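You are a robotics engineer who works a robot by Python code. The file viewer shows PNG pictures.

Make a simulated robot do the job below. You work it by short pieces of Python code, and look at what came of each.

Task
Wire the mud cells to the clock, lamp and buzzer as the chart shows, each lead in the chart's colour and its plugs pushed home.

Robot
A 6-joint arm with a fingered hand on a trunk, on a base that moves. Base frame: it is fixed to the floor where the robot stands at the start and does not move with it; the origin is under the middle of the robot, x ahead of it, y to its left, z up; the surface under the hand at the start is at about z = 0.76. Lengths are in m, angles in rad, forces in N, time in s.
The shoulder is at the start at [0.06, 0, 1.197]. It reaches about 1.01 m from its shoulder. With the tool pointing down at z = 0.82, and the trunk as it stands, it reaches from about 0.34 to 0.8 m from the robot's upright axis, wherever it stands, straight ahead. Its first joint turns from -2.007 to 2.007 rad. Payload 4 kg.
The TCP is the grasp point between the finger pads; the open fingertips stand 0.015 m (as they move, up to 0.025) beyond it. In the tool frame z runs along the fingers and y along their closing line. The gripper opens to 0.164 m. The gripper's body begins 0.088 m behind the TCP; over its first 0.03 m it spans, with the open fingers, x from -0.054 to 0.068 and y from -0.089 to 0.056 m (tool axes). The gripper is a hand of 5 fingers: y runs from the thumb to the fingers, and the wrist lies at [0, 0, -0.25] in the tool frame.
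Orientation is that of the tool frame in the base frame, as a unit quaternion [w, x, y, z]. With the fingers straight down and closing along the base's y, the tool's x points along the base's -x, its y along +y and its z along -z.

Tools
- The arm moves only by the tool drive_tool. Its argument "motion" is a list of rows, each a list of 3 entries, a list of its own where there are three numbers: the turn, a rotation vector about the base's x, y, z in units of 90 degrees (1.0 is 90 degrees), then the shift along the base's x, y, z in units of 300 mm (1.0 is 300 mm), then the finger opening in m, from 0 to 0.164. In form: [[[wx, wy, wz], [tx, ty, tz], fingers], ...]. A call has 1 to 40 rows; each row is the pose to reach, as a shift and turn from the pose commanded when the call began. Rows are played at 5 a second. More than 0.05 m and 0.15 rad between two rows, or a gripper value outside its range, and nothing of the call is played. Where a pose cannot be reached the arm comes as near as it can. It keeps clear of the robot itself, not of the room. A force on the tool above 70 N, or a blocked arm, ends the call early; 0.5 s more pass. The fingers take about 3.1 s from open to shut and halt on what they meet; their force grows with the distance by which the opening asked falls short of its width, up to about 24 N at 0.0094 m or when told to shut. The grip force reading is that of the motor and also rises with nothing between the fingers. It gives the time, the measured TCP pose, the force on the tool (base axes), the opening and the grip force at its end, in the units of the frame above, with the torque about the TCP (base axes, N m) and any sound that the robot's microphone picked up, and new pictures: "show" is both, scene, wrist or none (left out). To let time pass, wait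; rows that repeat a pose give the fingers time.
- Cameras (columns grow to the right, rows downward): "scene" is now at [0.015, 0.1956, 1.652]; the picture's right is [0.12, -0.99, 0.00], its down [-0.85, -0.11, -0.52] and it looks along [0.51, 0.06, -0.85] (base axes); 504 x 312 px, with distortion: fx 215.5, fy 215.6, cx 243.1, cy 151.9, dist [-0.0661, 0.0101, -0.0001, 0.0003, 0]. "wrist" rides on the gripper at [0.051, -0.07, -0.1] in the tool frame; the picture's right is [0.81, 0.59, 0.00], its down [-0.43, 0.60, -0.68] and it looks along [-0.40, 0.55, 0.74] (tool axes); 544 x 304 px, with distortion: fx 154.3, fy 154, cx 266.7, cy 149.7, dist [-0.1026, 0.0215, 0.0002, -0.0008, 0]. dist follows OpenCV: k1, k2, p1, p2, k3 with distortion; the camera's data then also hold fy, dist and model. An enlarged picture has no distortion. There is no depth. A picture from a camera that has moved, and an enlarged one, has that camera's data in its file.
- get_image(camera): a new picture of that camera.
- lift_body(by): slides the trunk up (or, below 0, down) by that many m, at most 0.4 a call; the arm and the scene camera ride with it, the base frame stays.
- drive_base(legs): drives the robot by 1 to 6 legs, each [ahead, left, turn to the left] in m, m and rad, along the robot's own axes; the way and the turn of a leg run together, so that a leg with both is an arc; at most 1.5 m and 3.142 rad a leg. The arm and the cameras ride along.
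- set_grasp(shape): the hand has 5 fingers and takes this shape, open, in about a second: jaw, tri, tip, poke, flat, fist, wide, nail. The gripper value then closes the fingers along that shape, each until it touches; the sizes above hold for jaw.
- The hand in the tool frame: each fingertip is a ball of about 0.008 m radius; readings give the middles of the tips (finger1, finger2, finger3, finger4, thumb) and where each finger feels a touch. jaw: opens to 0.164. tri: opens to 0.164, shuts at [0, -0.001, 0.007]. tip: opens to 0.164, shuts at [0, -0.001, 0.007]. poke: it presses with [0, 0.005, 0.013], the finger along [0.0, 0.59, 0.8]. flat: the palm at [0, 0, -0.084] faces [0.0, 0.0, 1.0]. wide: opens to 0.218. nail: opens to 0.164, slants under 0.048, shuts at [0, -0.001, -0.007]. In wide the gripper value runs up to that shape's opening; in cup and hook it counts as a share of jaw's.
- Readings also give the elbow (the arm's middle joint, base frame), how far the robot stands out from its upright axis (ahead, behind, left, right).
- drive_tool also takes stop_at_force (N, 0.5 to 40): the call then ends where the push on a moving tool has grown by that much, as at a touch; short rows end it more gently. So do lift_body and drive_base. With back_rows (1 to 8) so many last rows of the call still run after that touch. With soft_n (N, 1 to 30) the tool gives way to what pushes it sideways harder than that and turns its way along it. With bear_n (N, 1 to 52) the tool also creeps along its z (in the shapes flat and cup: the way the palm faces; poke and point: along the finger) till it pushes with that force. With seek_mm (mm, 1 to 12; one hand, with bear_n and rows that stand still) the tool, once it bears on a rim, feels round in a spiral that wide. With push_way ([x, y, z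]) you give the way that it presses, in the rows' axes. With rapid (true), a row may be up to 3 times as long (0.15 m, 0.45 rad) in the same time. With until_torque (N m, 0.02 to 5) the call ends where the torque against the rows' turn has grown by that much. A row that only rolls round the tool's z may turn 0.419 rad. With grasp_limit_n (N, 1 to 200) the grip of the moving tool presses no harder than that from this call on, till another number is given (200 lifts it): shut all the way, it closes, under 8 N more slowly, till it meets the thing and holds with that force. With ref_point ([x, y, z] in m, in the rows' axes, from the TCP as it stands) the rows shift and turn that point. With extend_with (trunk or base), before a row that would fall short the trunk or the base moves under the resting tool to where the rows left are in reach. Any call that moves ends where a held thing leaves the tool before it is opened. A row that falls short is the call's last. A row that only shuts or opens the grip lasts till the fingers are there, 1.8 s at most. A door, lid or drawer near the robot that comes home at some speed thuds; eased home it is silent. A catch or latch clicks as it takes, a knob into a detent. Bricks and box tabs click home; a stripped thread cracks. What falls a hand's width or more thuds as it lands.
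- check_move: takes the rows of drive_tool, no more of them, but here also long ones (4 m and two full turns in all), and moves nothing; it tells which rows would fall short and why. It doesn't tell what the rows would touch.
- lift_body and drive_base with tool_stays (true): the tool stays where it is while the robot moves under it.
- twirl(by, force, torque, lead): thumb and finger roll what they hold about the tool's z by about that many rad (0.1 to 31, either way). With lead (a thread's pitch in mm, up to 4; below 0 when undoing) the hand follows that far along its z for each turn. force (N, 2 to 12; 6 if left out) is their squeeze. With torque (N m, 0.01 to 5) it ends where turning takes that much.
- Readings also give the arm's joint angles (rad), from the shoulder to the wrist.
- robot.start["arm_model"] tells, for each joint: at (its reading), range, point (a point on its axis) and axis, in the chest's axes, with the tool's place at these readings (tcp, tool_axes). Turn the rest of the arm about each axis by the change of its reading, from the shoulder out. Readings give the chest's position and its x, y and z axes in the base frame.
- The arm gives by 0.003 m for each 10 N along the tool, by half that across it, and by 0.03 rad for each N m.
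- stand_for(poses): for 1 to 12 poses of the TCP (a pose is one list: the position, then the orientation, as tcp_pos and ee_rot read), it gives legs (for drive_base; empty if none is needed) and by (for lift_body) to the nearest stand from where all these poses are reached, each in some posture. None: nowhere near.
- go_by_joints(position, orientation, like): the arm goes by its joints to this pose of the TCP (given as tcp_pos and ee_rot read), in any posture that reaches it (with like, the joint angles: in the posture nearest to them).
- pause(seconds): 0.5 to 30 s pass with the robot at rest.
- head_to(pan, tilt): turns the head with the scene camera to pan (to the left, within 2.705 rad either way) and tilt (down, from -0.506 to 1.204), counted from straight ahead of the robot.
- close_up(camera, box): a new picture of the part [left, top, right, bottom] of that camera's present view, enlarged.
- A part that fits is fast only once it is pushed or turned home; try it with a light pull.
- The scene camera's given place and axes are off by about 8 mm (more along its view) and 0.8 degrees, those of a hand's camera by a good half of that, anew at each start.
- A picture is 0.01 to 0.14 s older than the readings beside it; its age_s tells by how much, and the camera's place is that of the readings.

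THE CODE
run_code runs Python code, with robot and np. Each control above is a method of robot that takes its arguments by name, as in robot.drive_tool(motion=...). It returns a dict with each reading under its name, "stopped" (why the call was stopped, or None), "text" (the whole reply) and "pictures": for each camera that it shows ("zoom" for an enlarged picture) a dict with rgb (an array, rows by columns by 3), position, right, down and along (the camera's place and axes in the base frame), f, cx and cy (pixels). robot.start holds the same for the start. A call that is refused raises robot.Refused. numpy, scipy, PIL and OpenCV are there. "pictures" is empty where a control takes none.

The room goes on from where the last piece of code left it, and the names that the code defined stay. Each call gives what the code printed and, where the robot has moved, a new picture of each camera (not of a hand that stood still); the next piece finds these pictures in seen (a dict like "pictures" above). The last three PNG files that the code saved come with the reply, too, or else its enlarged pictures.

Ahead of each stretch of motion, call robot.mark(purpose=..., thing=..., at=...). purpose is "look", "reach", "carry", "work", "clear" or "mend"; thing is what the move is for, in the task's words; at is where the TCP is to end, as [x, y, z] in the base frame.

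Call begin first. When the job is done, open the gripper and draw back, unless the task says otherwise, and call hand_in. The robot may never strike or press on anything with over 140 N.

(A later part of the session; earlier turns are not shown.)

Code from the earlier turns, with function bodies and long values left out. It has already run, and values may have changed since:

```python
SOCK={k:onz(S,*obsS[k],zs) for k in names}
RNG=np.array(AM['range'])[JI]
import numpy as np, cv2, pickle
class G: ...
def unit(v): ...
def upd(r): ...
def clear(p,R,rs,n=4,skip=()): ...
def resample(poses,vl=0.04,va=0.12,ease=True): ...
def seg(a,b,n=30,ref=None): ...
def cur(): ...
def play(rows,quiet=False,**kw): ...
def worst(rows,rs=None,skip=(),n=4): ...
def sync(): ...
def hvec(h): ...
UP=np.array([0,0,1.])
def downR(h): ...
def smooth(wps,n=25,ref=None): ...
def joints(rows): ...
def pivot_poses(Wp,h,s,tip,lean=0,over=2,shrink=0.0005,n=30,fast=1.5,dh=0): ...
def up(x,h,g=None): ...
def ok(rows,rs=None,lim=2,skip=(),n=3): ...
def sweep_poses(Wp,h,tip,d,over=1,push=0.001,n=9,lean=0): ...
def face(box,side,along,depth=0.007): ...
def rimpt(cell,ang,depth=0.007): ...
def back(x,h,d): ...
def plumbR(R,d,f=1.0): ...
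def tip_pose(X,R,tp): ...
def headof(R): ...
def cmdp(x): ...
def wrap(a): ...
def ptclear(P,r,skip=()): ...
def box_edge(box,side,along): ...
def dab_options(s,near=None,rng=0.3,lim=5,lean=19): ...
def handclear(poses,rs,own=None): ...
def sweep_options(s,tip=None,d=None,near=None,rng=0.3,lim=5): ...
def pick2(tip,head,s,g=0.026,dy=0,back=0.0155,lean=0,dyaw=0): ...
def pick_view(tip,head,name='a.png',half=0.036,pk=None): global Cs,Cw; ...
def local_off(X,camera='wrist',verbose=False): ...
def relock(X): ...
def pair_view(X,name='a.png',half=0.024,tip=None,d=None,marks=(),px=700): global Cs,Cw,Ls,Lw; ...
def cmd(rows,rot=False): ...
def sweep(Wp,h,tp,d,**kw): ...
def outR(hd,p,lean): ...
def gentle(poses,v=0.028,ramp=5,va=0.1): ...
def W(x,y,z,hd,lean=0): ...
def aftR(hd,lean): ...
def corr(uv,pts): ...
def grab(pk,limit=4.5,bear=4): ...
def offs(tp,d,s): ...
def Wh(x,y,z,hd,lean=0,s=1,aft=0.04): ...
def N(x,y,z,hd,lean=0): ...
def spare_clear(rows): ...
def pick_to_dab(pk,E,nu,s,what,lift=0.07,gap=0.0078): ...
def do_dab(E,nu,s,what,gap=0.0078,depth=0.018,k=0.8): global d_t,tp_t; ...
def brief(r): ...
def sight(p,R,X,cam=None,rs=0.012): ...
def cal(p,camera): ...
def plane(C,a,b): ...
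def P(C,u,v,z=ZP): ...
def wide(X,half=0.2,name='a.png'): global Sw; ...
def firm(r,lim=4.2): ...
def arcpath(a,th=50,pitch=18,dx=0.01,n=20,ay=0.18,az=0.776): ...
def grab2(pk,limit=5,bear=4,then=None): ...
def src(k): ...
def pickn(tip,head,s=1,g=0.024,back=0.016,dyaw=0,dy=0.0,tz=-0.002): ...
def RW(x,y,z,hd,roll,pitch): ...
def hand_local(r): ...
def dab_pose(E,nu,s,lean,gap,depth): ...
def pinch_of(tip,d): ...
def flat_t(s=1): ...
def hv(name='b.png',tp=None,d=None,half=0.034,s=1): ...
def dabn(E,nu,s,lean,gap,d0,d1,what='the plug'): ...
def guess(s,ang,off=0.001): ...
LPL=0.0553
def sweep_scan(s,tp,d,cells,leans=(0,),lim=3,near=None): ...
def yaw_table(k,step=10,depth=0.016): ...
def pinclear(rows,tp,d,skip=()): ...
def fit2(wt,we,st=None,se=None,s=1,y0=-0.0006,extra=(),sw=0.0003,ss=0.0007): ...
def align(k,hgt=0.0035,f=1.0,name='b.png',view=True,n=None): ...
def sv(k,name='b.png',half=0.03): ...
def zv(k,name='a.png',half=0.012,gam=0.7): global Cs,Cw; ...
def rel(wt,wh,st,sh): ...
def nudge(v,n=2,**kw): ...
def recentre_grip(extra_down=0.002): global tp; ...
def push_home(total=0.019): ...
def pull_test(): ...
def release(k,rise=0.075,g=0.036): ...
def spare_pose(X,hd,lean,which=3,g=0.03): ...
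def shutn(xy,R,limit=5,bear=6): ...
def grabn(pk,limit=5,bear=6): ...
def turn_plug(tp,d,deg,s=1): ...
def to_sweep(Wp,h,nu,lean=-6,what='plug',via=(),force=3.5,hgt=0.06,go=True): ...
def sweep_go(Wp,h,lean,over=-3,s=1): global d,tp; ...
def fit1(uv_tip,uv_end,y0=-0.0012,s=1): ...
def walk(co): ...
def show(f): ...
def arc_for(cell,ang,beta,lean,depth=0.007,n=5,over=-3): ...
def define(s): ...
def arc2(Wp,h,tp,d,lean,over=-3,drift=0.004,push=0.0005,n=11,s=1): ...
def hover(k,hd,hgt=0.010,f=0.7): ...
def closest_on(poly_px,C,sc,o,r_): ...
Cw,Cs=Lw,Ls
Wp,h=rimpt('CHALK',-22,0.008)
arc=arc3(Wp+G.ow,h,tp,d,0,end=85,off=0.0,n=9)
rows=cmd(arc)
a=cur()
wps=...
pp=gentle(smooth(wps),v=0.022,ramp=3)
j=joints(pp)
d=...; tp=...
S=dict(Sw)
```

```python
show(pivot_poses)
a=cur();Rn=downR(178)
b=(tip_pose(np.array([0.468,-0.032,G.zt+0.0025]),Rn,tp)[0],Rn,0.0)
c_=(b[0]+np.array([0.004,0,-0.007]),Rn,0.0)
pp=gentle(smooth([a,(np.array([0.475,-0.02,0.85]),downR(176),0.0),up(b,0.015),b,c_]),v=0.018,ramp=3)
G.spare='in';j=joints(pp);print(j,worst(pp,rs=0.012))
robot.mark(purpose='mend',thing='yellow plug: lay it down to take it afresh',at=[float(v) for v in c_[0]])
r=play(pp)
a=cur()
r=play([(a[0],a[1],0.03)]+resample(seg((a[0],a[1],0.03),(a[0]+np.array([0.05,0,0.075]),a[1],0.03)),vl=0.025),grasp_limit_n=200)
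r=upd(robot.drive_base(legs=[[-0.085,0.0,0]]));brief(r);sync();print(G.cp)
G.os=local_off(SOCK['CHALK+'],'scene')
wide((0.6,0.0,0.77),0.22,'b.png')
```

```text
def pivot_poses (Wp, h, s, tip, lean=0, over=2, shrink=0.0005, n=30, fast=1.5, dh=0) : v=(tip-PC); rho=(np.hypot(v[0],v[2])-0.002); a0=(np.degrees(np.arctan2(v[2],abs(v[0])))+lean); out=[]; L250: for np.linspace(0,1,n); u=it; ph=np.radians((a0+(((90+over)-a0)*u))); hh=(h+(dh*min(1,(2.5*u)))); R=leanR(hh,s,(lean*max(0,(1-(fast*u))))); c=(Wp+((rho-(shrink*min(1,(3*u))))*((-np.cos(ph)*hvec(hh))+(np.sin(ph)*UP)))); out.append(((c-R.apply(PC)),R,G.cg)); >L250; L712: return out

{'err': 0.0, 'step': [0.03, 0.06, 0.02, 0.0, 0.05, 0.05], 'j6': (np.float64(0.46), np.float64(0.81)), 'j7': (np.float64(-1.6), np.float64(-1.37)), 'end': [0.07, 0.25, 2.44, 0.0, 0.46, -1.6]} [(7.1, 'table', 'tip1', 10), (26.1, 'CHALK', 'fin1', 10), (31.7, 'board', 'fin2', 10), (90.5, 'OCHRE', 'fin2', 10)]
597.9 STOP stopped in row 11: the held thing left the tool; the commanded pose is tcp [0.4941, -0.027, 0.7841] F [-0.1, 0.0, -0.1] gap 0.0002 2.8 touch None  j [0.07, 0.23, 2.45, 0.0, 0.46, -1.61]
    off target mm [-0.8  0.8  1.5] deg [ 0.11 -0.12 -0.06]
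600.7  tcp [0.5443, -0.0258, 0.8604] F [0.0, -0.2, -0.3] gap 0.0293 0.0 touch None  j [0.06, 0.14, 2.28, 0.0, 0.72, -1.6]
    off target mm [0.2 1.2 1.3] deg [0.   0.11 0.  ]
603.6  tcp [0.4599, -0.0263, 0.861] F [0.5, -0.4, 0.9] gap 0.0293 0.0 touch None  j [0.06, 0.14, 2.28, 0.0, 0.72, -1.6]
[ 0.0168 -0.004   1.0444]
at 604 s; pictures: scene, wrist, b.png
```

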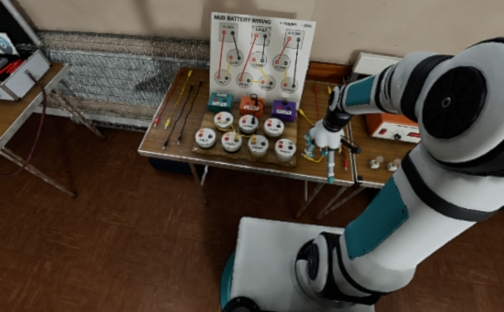

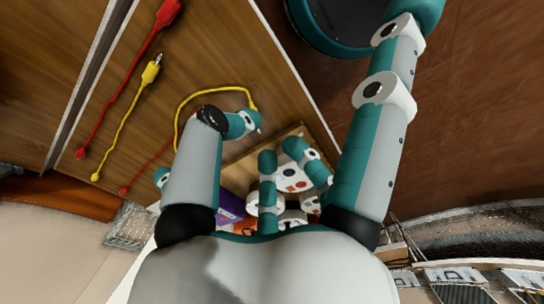

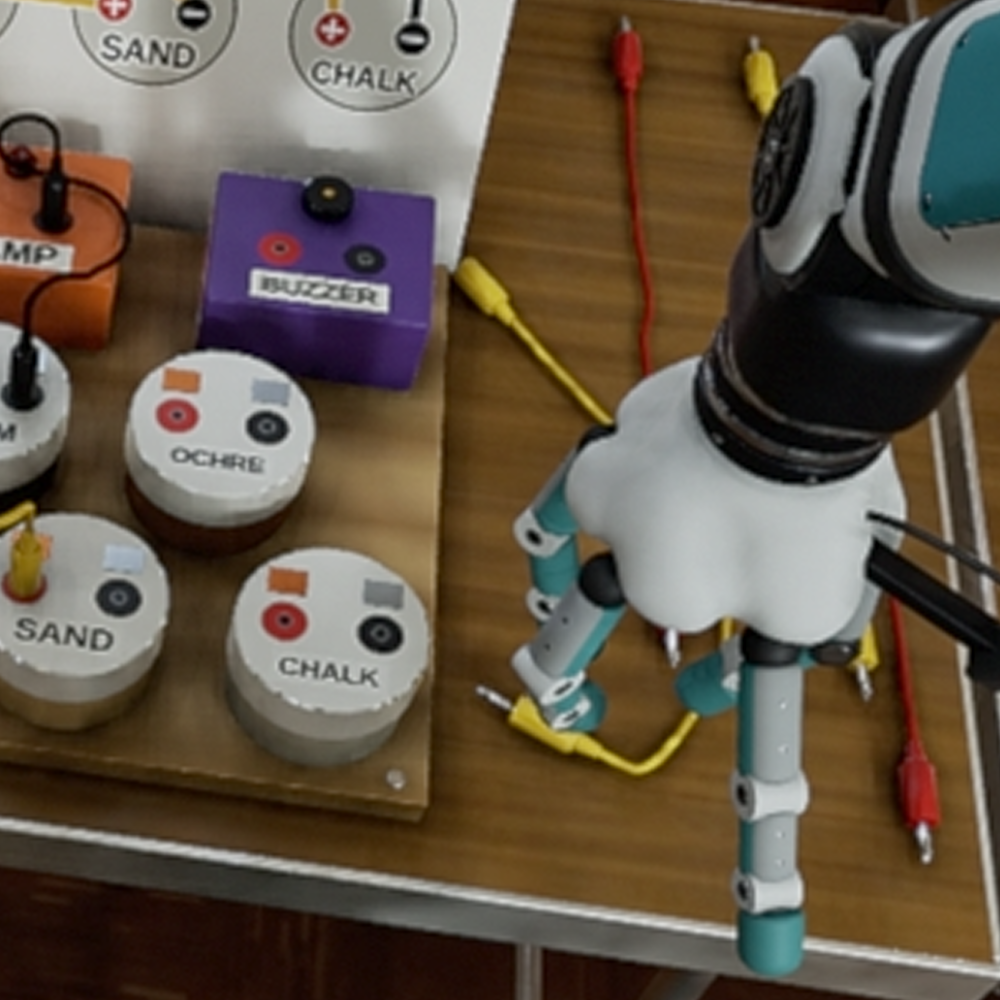

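```python
S=dict(Sw);S['position']=S['position']-G.os
t_=P(S,477,689);e_=P(S,598,752);head=float(np.degrees(np.arctan2(*(t_-e_)[[1,0]])));tipw=(t_+e_)/2+hvec(head)*LPL/2;print(t_,e_,head,np.linalg.norm(t_-e_))
for dy in (-15,-20,-25,-30):
  for ln in (-4,-7):
    pk=pickp(tipw,head,1,dyaw=dy,lean=ln,g=0.03);G.spare='both';print(dy,ln,clear(pk[0],pk[1],0.021,3,skip=('tips',)))
```

```text
[0.5032 0.011  0.7667] [ 0.4791 -0.0378  0.7667] 63.626239353113576 0.05441384059778728
-15 -4 [(-10.1, 'CHALK', 'spare0'), (-5.9, 'board', 'spare0'), (-5.0, 'table', 'spare3')]
-15 -7 [(-10.6, 'CHALK', 'spare0'), (-9.7, 'table', 'spare3'), (-1.2, 'board', 'spare0')]
-20 -4 [(-5.9, 'board', 'spare0'), (-5.0, 'table', 'spare3'), (-2.5, 'CHALK', 'spare0')]
-20 -7 [(-9.7, 'table', 'spare3'), (-2.8, 'CHALK', 'spare0'), (-1.2, 'board', 'spare0')]
-25 -4 [(-5.9, 'board', 'spare0'), (-5.0, 'table', 'spare3'), (4.6, 'CHALK', 'spare0')]
-25 -7 [(-9.7, 'table', 'spare3'), (-1.2, 'board', 'spare0'), (4.0, 'CHALK', 'spare0')]
-30 -4 [(-5.9, 'board', 'spare0'), (-5.0, 'table', 'spare3'), (10.8, 'CHALK', 'spare0')]
-30 -7 [(-8.2, 'table', 'spare3'), (-1.2, 'board', 'spare0'), (10.5, 'CHALK', 'spare0')]
at 604 s; pictures: none, as the robot has not moved
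```

```python
pk=pickp(tipw,head,1,reach=0.027,dyaw=-26,lean=-5,g=0.036)
a=cur()
pp=resample(smooth([a,(np.array([0.475,-0.025,0.865]),downR(110),0.034),up(pk,0.075),up(pk,0.02)]),vl=0.03,va=0.14)
G.spare='out'
print(P(S,700,912,G.zt),P(S,300,868,G.zt))
if ok(pp,skip=('tips',)):
    robot.mark(purpose='reach',thing='near plug of the yellow lead for SAND−',at=[float(v) for v in pk[0]])
    r=play(pp)
    relock(tipw);pair_view(tipw-hvec(head)*0.028,'b.png',half=0.036,tip=tipw,d=hvec(head))
```

```text
[ 0.4145 -0.0763  0.7605] [0.4138 0.081  0.7605]
21 rows [(8.0, 'OCHRE', 'spare0', 20), (12.4, 'CHALK', 'spare0', 20), (21.1, 'board', 'tip4', 20)] {'err': 0.0, 'step': [0.0, 0.06, 0.01, 0.01, 0.06, 0.14], 'j6': (0.5, 0.74), 'j7': (-1.54, 0.77), 'end': [0.06, 0.33, 2.25, 0.12, 0.5, 0.75]}
608.2  tcp [0.4902, -0.014, 0.7957] F [0.2, 0.2, 0.3] gap 0.0355 0.0 touch None  j [0.06, 0.33, 2.25, 0.12, 0.5, 0.75]
    off target mm [-1.5  0.1  0.4] deg [ 0.05  0.18 -0.02]
ow [-1.4  0.3  0. ] os [-0.9 -0.1  0. ]
at 608 s; pictures: scene, wrist, b.png
```

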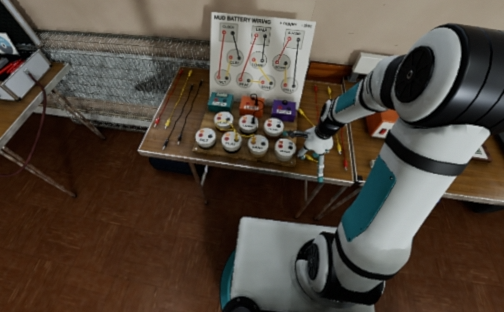

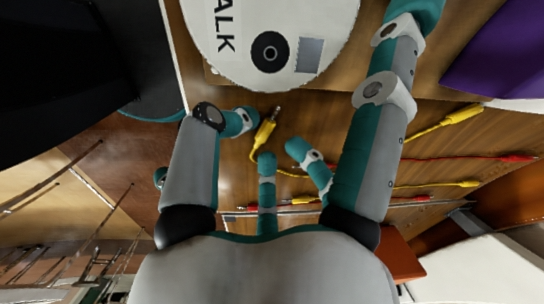

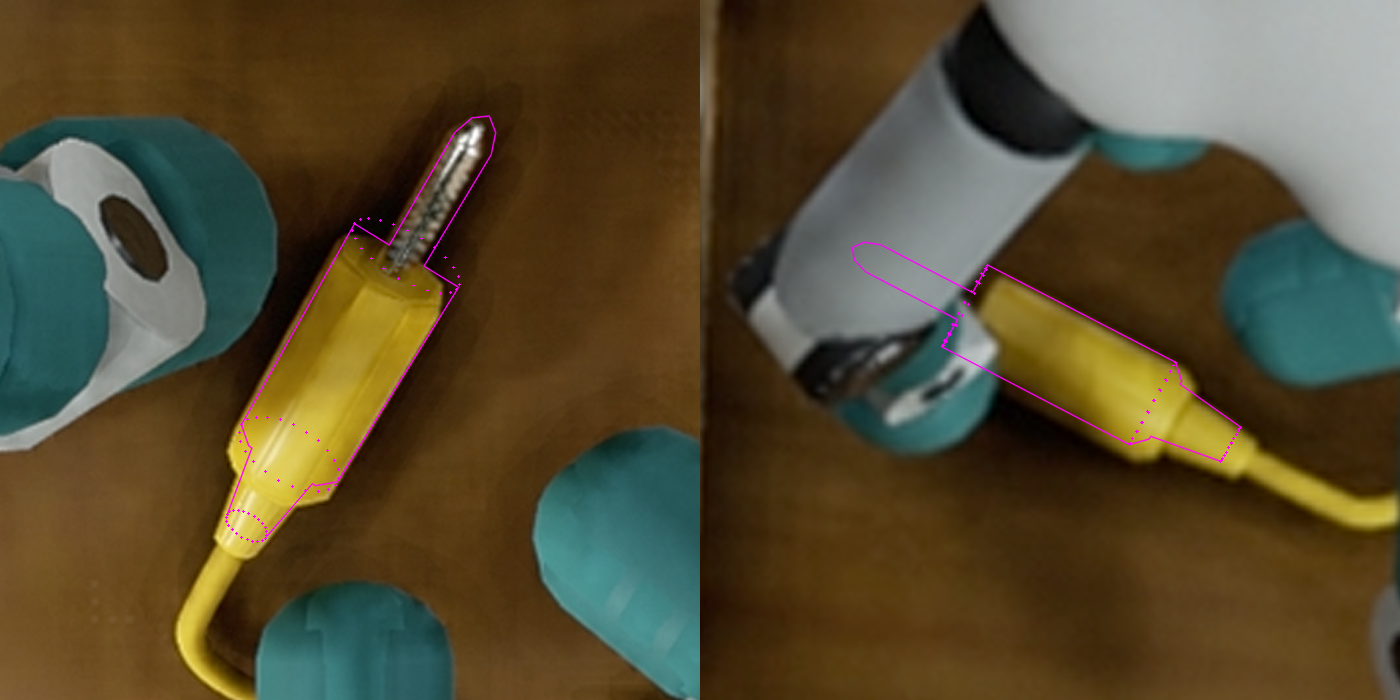

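```python
PROF=[(0,0),(0.001,0.0013),(0.003,0.002),(0.0175,0.002),(0.0175,0.006),(0.0437,0.006),(0.0455,0.0042),(0.0455,0.0038),(0.0553,0.0025)]
tipw,head=lying((483,122),(238,546))
pk=pickp(tipw,head,1,reach=0.028,dyaw=headof(pk[1])-head,lean=-5,g=0.036)
good=grabn(pk,limit=4.5,bear=5)
print(G.tips.tolist())
tp,d=np.array([0.031,-0.0012,0.012]),unit(np.array([1,0,0.08]))
hv('b.png',tp,d)
```

```text
{'wt': [0.503, 0.0106, 0.7664], 'we': [0.4789, -0.0393, 0.7664]}
tip [0.503  0.0106 0.7664] head 64.2 length 0.0554
   landed, tips z [0.7713 0.7706 0.771 ] None
   pressed, tips z [0.7692 0.7686 0.7686] [None, None, [-0.0179, 0.0152, 0.0146], None, None]
   shut 612.3 gap 0.0124 4.4 z [0.7953 0.7686 0.7687 0.7728 0.7685] [None, [0.0043, 0.0078, 0.0127], [-0.0126, 0.0097, 0.0148], None, [-0.0026, -0.0138, 0.0133]] [-0.35, -1.09, 4.89]
   eased 614.3 gap 0.0007 force 4.6 [None, None, [0.0016, -0.0079, 0.0116]] DOUBTFUL
[[0.1122, -0.0371, -0.0111], [0.0055, 0.0044, 0.0098], [-0.0075, 0.0077, 0.0101], [-0.11, -0.0363, -0.0078], [0.0007, -0.0119, 0.0077]]
at 614 s; pictures: scene, wrist, b.png
```

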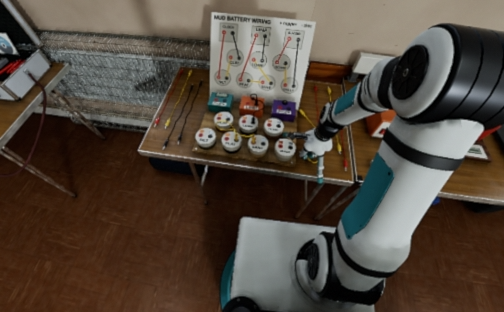

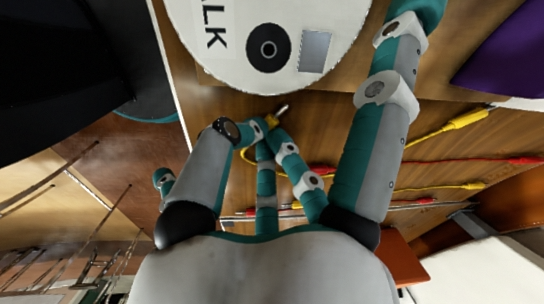

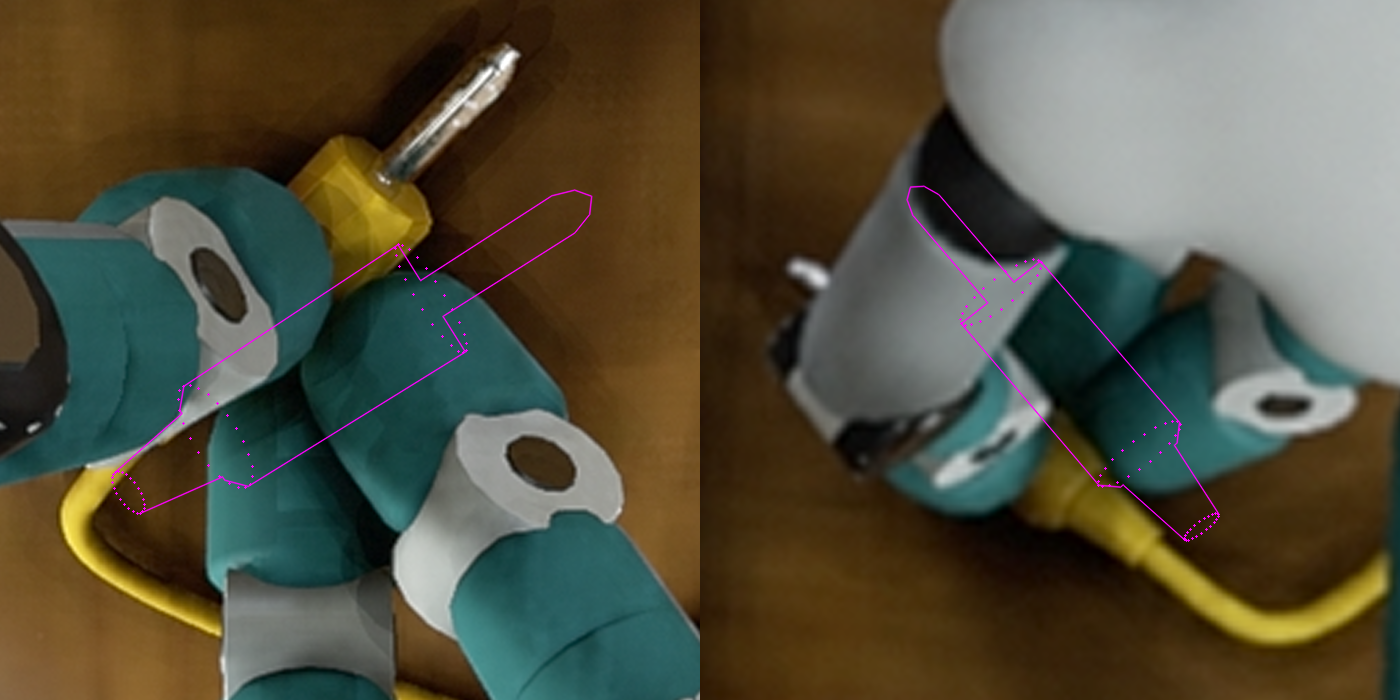

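```python
robot.mark(purpose='mend',thing='near plug of the yellow lead: pinch it again',at=[float(v) for v in pk[0]])
a=cur();r=play([(a[0]+UP*0.002,a[1],0.03),(a[0]+UP*0.002,a[1],0.03)],grasp_limit_n=200)
print(G.tips.tolist())
pair_view(tipw-hvec(head)*0.028,'b.png',half=0.036)
```

```text
615.3  tcp [0.4913, -0.0172, 0.784] F [-0.2, 0.3, 0.1] gap 0.0083 0.0 touch None  j [0.06, 0.35, 2.25, 0.13, 0.47, 0.74]
    off target mm [-1.4  1.4 -2.1] deg [-0.04  0.11  0.  ]
[[0.1114, -0.0358, -0.0108], [0.0072, 0.0067, 0.0062], [-0.008, 0.0101, 0.0084], [-0.1082, -0.0353, -0.0076], [-0.0001, -0.015, 0.007]]
at 616 s; pictures: scene, wrist, b.png
```

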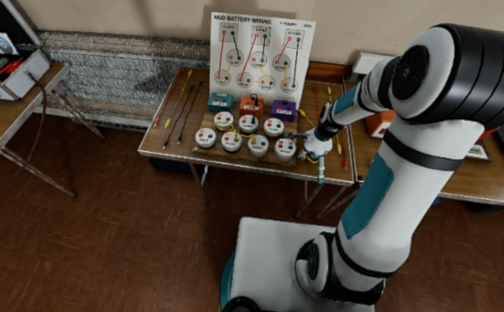

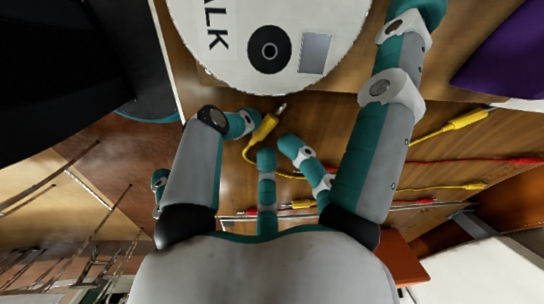

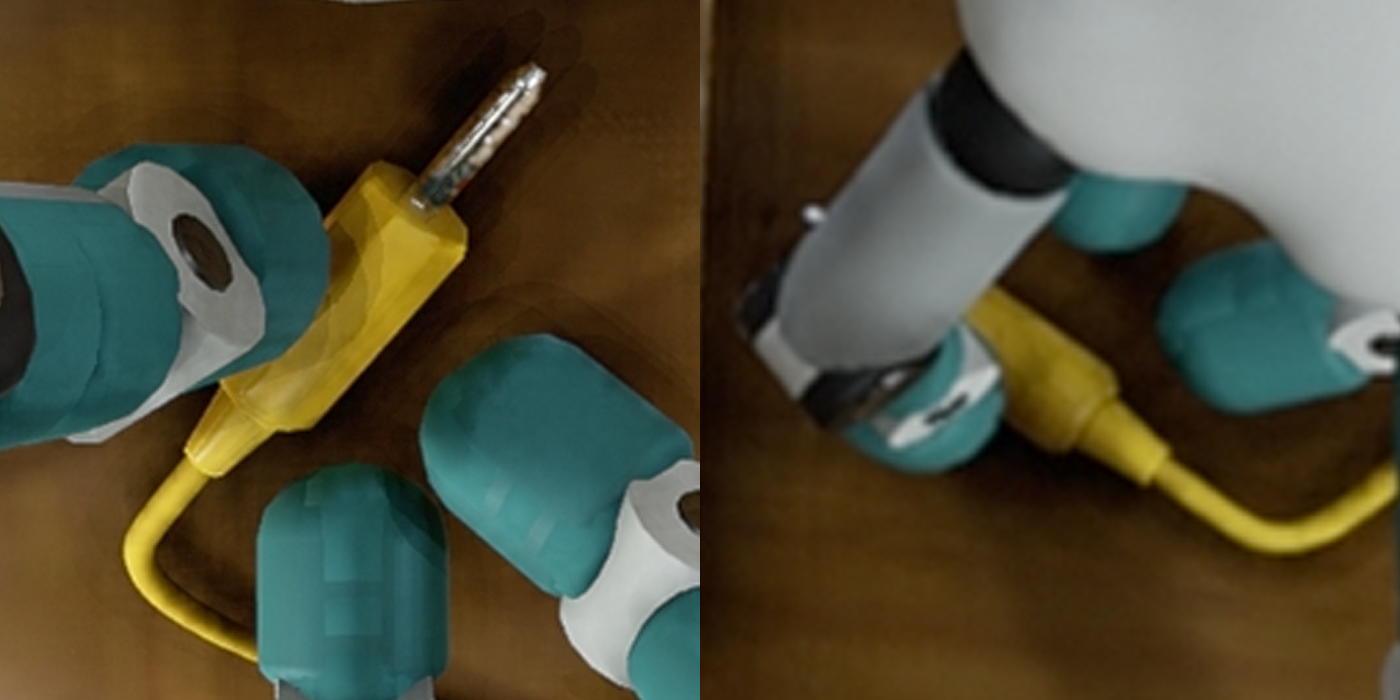

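```python
tipw,head=lying((540,68),(203,461))
define('''
def grab3(pk,limit=4.5,bear=5,g1=0.018):
    """sinks beside the plug, narrows just over the table, lands, shuts"""
    b=cmd([pk],rot=True)[0]
    rows=[up(b,h_) for h_ in (0.02,0.012,0.006) if h_<G.cpos[2]-b[0][2]-0.002]
    r=play(rows+[up(b,0.002),up(b,0.0012,g1),up(b,0.0005,g1)],quiet=True,grasp_limit_n=limit)
    print('   narrowed, tips z',tow(G.tips[[1,2,4]])[:,2],r['finger_gap'],r.get('touch'))
    G.cpos=np.r_[b[0][:2],G.cpos[2]]
    r=play([(G.cpos,b[1],g1)]*3,bear_n=bear,quiet=True)
    print('   landed, tips z',tow(G.tips[[1,2,4]])[:,2],r.get('mean force'),r.get('touch'))
    return shutn(b[0][:2],b[1],limit,bear)
''')
pk=pickp(tipw,head,1,reach=0.029,dyaw=40-head,lean=-3.5,g=0.028)
G.spare='out';print(clear(pk[0],pk[1],0.021,3,skip=('tips',)))
robot.mark(purpose='reach',thing='near plug of the yellow lead for SAND−',at=[float(v) for v in pk[0]])
good=grab3(pk)
print(G.tips.tolist())
tp,d=np.array([0.031,-0.0012,0.012]),unit(np.array([1,0,0.08]))
hv('b.png',tp,d)
```

```text
{'wt': [0.5076, 0.0152, 0.7664], 'we': [0.4751, -0.0284, 0.7664]}
tip [0.5078 0.0155 0.7664] head 53.3 length 0.0544
[(0.4, 'CHALK', 'spare0'), (4.2, 'OCHRE', 'spare0'), (8.6, 'board', 'fin4')]
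   narrowed, tips z [0.7723 0.7706 0.7717] 0.0177 [None, None, [-0.0076, 0.0051, 0.0065], None, [0.0003, -0.0075, 0.0083]]
   landed, tips z [0.7698 0.769  0.7681] [-0.03, -0.76, 3.06] [None, None, [-0.0109, 0.0068, 0.0139], None, [-0.0019, -0.0131, 0.0112]]
   shut 619.8 gap 0.0164 5.2 z [0.7814 0.7696 0.7704 0.7691 0.7703] [[0.101, -0.0327, 0.006], [0.0057, 0.0048, 0.0069], [-0.0091, 0.0062, 0.0111], None, [-0.0005, -0.0089, 0.008]] [-0.23, -1.12, 4.25]
   eased 621.1 gap 0.0159 force 0.0 [None, None, None] DOUBTFUL
[[0.0949, -0.0324, 0.0026], [0.0063, 0.0102, 0.0041], [-0.0084, 0.0105, 0.0052], [-0.0954, -0.0318, 0.0012], [-0.0001, -0.0125, 0.0047]]
at 621 s; pictures: scene, wrist, b.png
```

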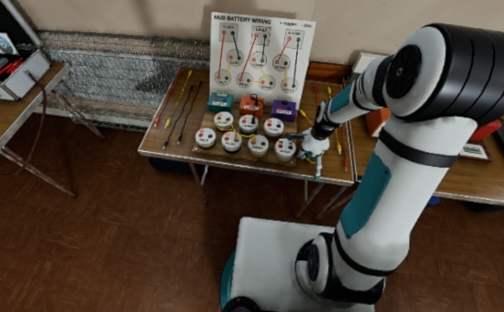

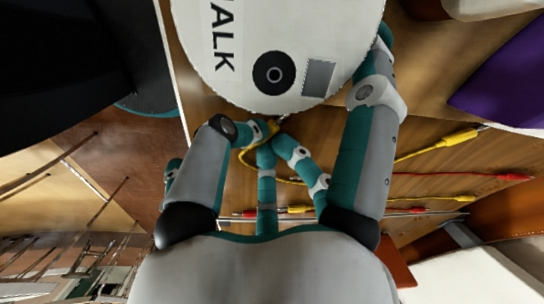

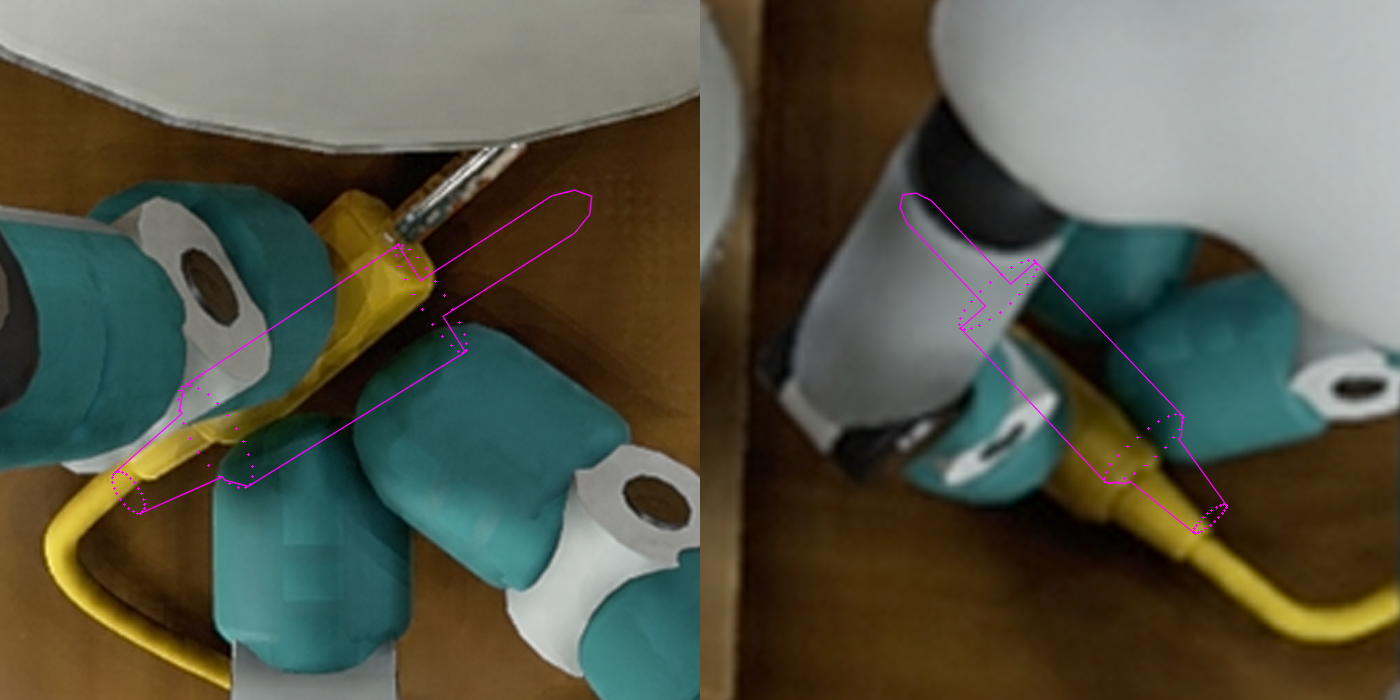

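```python
tipw,head=lying(None,(140,468),None,(1195,548)) if False else (None,None)
e_=P(Cw,140,468,0.7664);f_=P(Cw,392,243,0.7664);head=float(np.degrees(np.arctan2(*(f_-e_)[[1,0]])));tipw=e_+hvec(head)*LPL;print(tipw,head)
robot.mark(purpose='mend',thing='near plug of the yellow lead: slide it clear of the board',at=[0.49,-0.03,0.776])
p0=cmd([pickp(tipw,head,1,reach=0.030,dyaw=38-head,lean=-3,g=0.028)],rot=True)[0]
tip2=np.array([0.520,-0.030,0.7664]);p1=cmd([pickp(tip2,2,1,reach=0.030,lean=-1,g=0.022)],rot=True)[0]
a=cur()
r=play([(a[0],a[1],0.028)]*3,grasp_limit_n=200);print(G.tips[[0,3]])
if G.tips[0][0]>0.107:
    rows=[up(p0,0.002)]+resample(seg(up(p0,0.002,0.026),up(p1,0.0015)),vl=0.008,va=0.12)
    G.spare='out';print(worst(rows,skip=('tips',)))
    r=play(rows,stop_at_force=4)
print(G.tips.tolist())
pair_view(tip2-hvec(2)*0.028,'b.png',half=0.04,tip=tip2,d=hvec(2))
```

```text
[0.509  0.0162 0.7664] 49.57929247990027
622.2  tcp [0.4912, -0.0087, 0.7827] F [1.0, -1.1, 0.0] gap 0.0274 0.0 touch None  j [0.03, 0.37, 2.23, 0.08, 0.49, 0.77]
    off target mm [-1.2  1.6  1.3] deg [-0.22  0.13 -0.09]
[[ 0.1083 -0.0356 -0.0079]
 [-0.113  -0.0372 -0.011 ]]
[(3.6, 'CHALK', 'spare0', 0), (3.8, 'OCHRE', 'spare0', 0), (6.3, 'board', 'spare0', 5), (12.3, 'table', 'fin2', 0)]
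624.4  tcp [0.4897, -0.0315, 0.7744] F [0.1, -0.8, 1.4] gap 0.0255 7.7 touch [None, [0.0038, 0.0057, 0.0038], None, None, [0.0017, -0.0051, 0.0041]]  j [0.07, 0.4, 2.21, 0.01, 0.52, 1.45]
    off target mm [-1.5  2.2 -1. ] deg [0.11 0.22 0.21]
[[0.1061, -0.0332, -0.0037], [0.0071, 0.0093, 0.0011], [-0.0064, 0.0106, 0.0026], [-0.1065, -0.0351, -0.0052], [0.0, -0.0102, 0.001]]
at 625 s; pictures: scene, wrist, b.png
```

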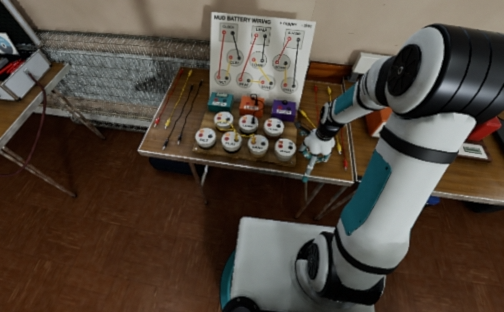

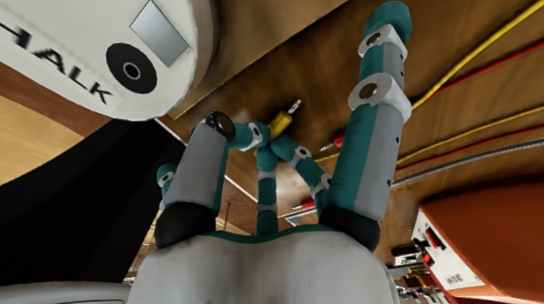

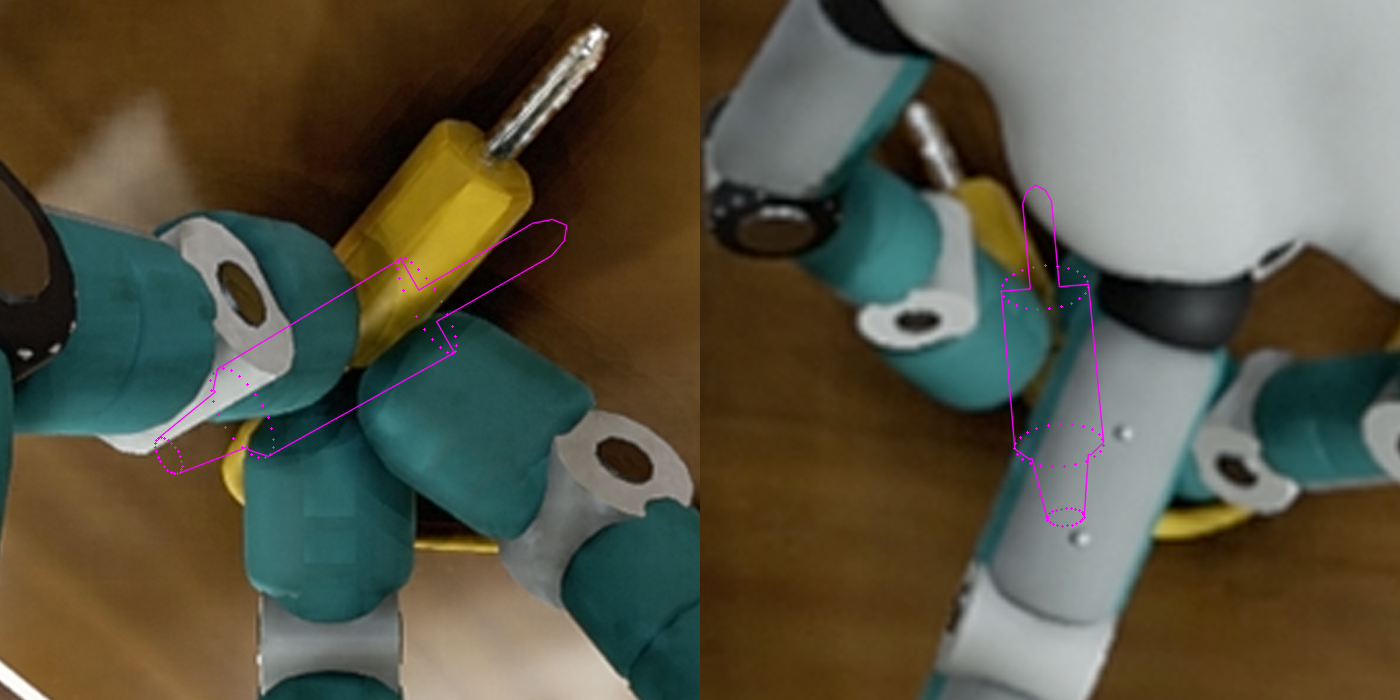

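```python
a=cur()
r=play([(a[0]+UP*0.006,a[1],0.028),(a[0]+UP*0.014,a[1],0.034),(a[0]+UP*0.016,a[1],0.034),(a[0]+UP*0.016,a[1],0.034)]);print(G.tips.tolist())
pair_view(np.array([0.505,-0.025,0.7664]),'b.png',half=0.045)
```

```text
625.8  tcp [0.4911, -0.0312, 0.7916] F [-0.4, 0.3, 0.5] gap 0.0334 0.1 touch None  j [0.07, 0.36, 2.21, 0.01, 0.56, 1.45]
    off target mm [-0.1  2.5  0.2] deg [0.11 0.22 0.21]
[[0.1129, -0.0371, -0.0112], [0.0141, 0.0195, 0.006], [-0.0147, 0.0204, 0.0067], [-0.1107, -0.0355, -0.0085], [0.0001, -0.0257, 0.0056]]
at 626 s; pictures: scene, wrist, b.png
```

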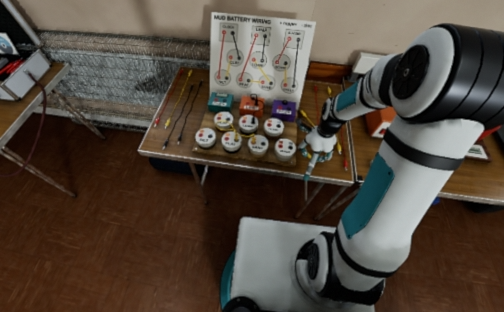

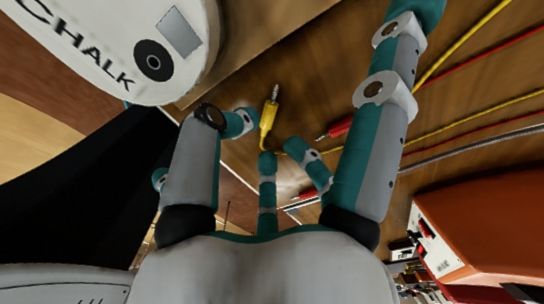

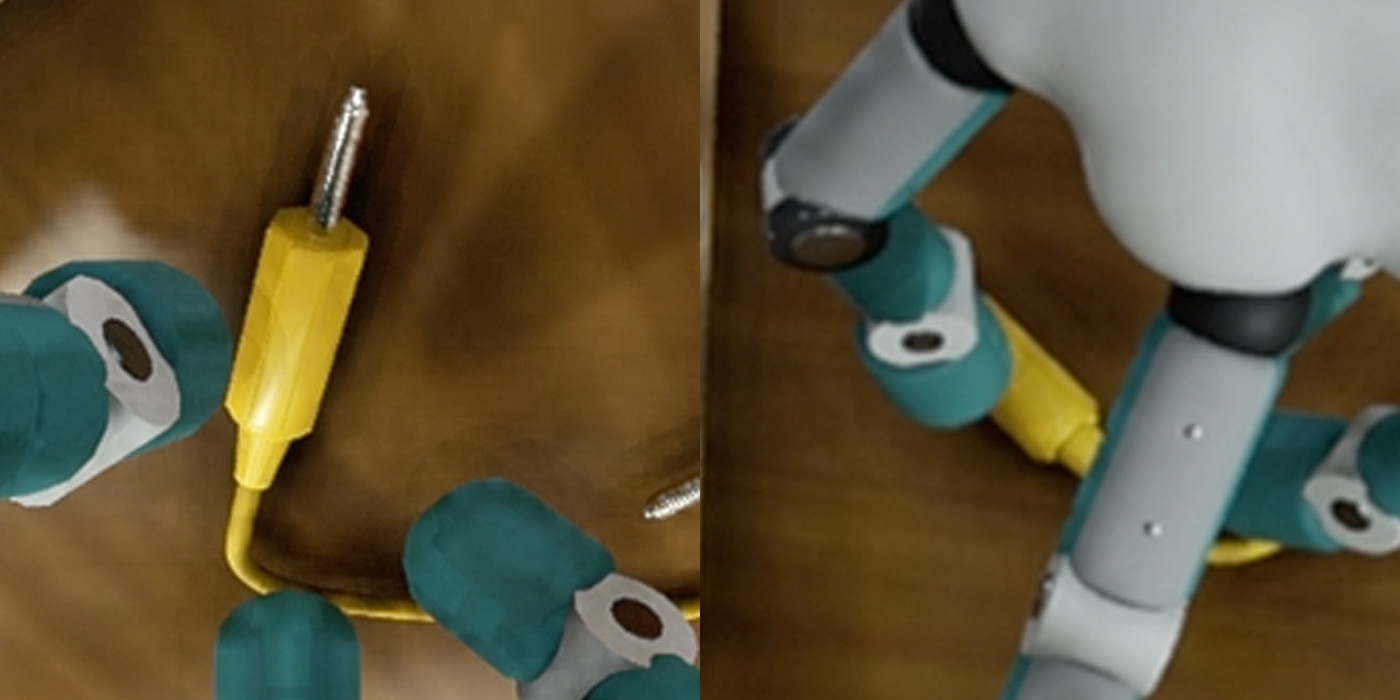

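```python
tipw,head=lying((358,88),(250,483))
pk=pickp(tipw,head,1,reach=0.0305,dyaw=-2,lean=-3,g=0.024)
a=cur();pp=resample(seg(a,up(cmd([pk],rot=True)[0],0.016)),vl=0.02,va=0.14)
G.spare='out';w=worst(pp+[up(pk,0.0)],skip=('tips',));print(w)
for sp in ('in',):
    G.spare=sp;print(clear(pk[0],pk[1],0.013,4,skip=('tips',)))
if w[0][0]>2:
    robot.mark(purpose='reach',thing='near plug of the yellow lead for SAND−',at=[float(v) for v in pk[0]])
    r=play(pp,stop_at_force=None) if False else play(pp)
    pair_view(tipw-hvec(head)*0.028,'b.png',half=0.036,tip=tipw,d=hvec(head))
```

```text
{'wt': [0.5229, 0.0022, 0.7664], 'we': [0.4823, -0.0351, 0.7664]}
tip [0.5229 0.0023 0.7664] head 42.6 length 0.0551
[(7.1, 'OCHRE', 'spare0', 7), (8.6, 'board', 'spare0', 7), (11.7, 'table', 'spare3', 7), (12.6, 'CHALK', 'spare0', 7)]
[(-7.5, 'board', 'spare0'), (-3.4, 'table', 'spare3'), (11.9, 'CHALK', 'spare0'), (21.0, 'OCHRE', 'spare0')]
627.7  tcp [0.5003, -0.0195, 0.7898] F [0.1, -0.4, 0.1] gap 0.0273 4.6 touch None  j [0.06, 0.37, 2.2, 0.07, 0.53, 0.75]
    off target mm [-0.7  2.5 -1.3] deg [-0.14  0.19  0.23]
at 628 s; pictures: scene, wrist, b.png
```

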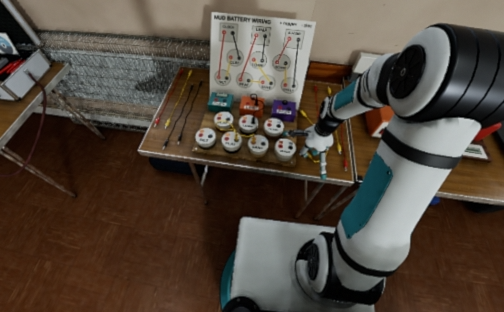

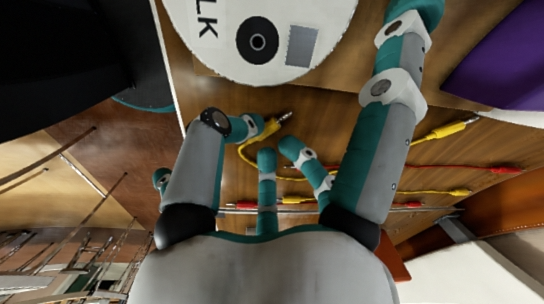

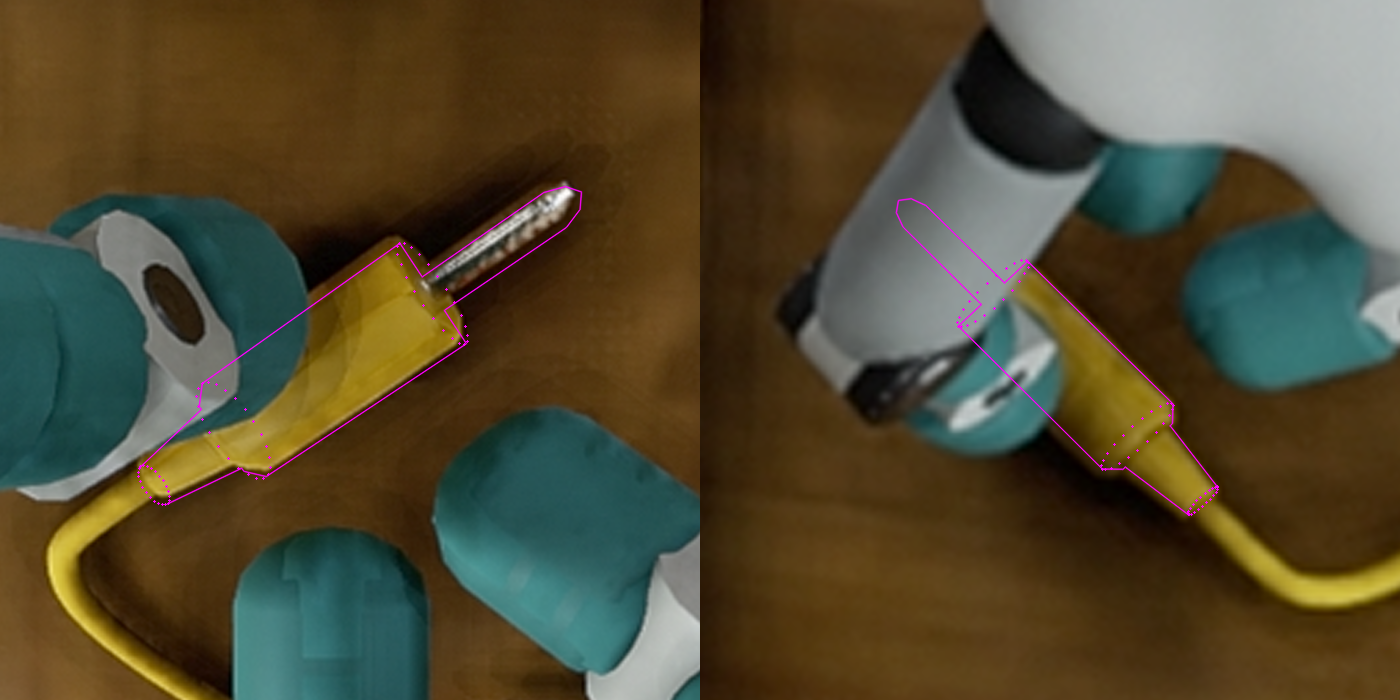

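```python
define('''
def shutn(xy,R,limit=5,bear=6,hs=(0.001,0.0025,0.006,0.014)):
    G.cpos=np.r_[xy,G.p[2]];G.cRt=R
    r=play([(G.cpos,R,G.cg),(G.cpos,R,0.0),(G.cpos,R,0.0)],grasp_limit_n=limit,bear_n=bear,quiet=True)
    G.cpos=np.r_[xy,G.p[2]-0.0015];G.cRt=R
    print('   shut',r['clock'],'gap',r['finger_gap'],r['finger_force'],'z',tow(G.tips)[:,2],r.get('touch'),r.get('mean force'))
    a=cur();r=play([up(a,h_) for h_ in hs],quiet=True)
    t=r.get('touch') or [None]*5
    good=all(t[i] is not None for i in (1,2,4)) and 0.0095<r['finger_gap']<0.0155
    print('   eased',r['clock'],'gap',r['finger_gap'],'force',r['finger_force'],[t[i] for i in (1,2,4)],'GOOD' if good else 'DOUBTFUL')
    return good
''')
tipw,head=lying((574,188),(150,483))
pk=pickp(tipw,head,1,reach=0.0305,dyaw=-1,lean=-3.5,g=0.024)
good=grabn(pk,limit=4.5,bear=5)
print(G.tips.tolist())
tp,d=np.array([0.031,-0.0012,0.012]),unit(np.array([1,0,0.06]))
hv('b.png',tp,d)
```

```text
{'wt': [0.5222, 0.0026, 0.7664], 'we': [0.4818, -0.0349, 0.7664]}
tip [0.5223 0.0027 0.7664] head 42.9 length 0.0551
   landed, tips z [0.7711 0.7689 0.7706] [None, None, [-0.015, 0.0122, 0.0158], None, None]
   shut 631.1 gap 0.011 4.2 z [0.7846 0.7707 0.7701 0.7697 0.7707] [None, [0.0062, 0.0049, 0.0086], [-0.0085, 0.0063, 0.0106], None, [-0.0008, -0.0094, 0.0097]] [-0.1, -0.41, 2.73]
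   eased 632.7 gap 0.0005 force 0.0 [None, None, None] DOUBTFUL
[[0.1121, -0.0374, -0.0098], [0.0059, 0.0069, 0.0081], [-0.0079, 0.0083, 0.0071], [-0.1087, -0.036, -0.0078], [0.0007, -0.0072, 0.0068]]
at 633 s; pictures: scene, wrist, b.png
```

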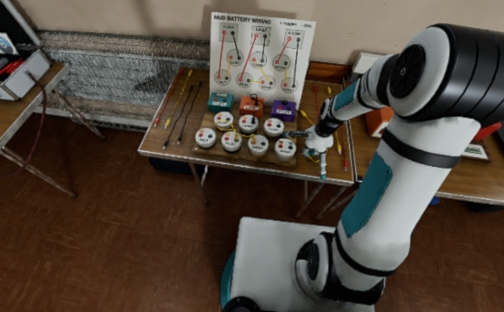

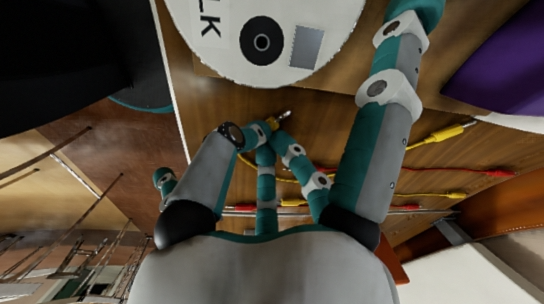

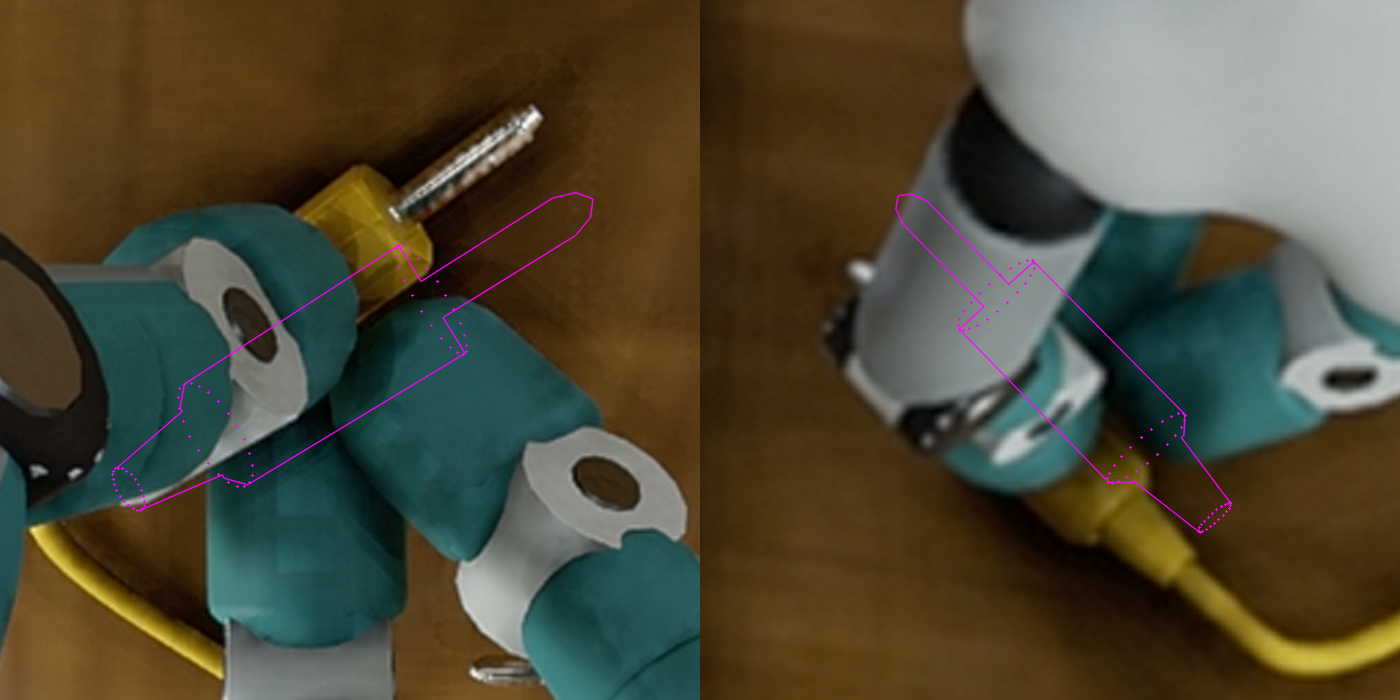

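```python
robot.mark(purpose='mend',thing='near plug of the yellow lead: pinch it again, lower',at=[float(v) for v in pk[0]])
a=cur();r=play([(a[0],a[1],0.024)]*3,grasp_limit_n=200);print(G.tips.tolist())
pair_view(tipw-hvec(head)*0.028,'b.png',half=0.036,tip=tipw,d=hvec(head))
```

```text
634.0  tcp [0.4997, -0.0193, 0.7875] F [-0.7, -0.4, 1.2] gap 0.0228 0.0 touch None  j [0.06, 0.37, 2.21, 0.09, 0.52, 0.71]
    off target mm [0. 0. 0.] deg [ 0.04 -0.11 -0.  ]
[[0.1134, -0.037, -0.0117], [0.0117, 0.0156, 0.007], [-0.0126, 0.016, 0.0068], [-0.111, -0.0361, -0.0082], [-0.0002, -0.0195, 0.007]]
at 634 s; pictures: scene, wrist, b.png
```

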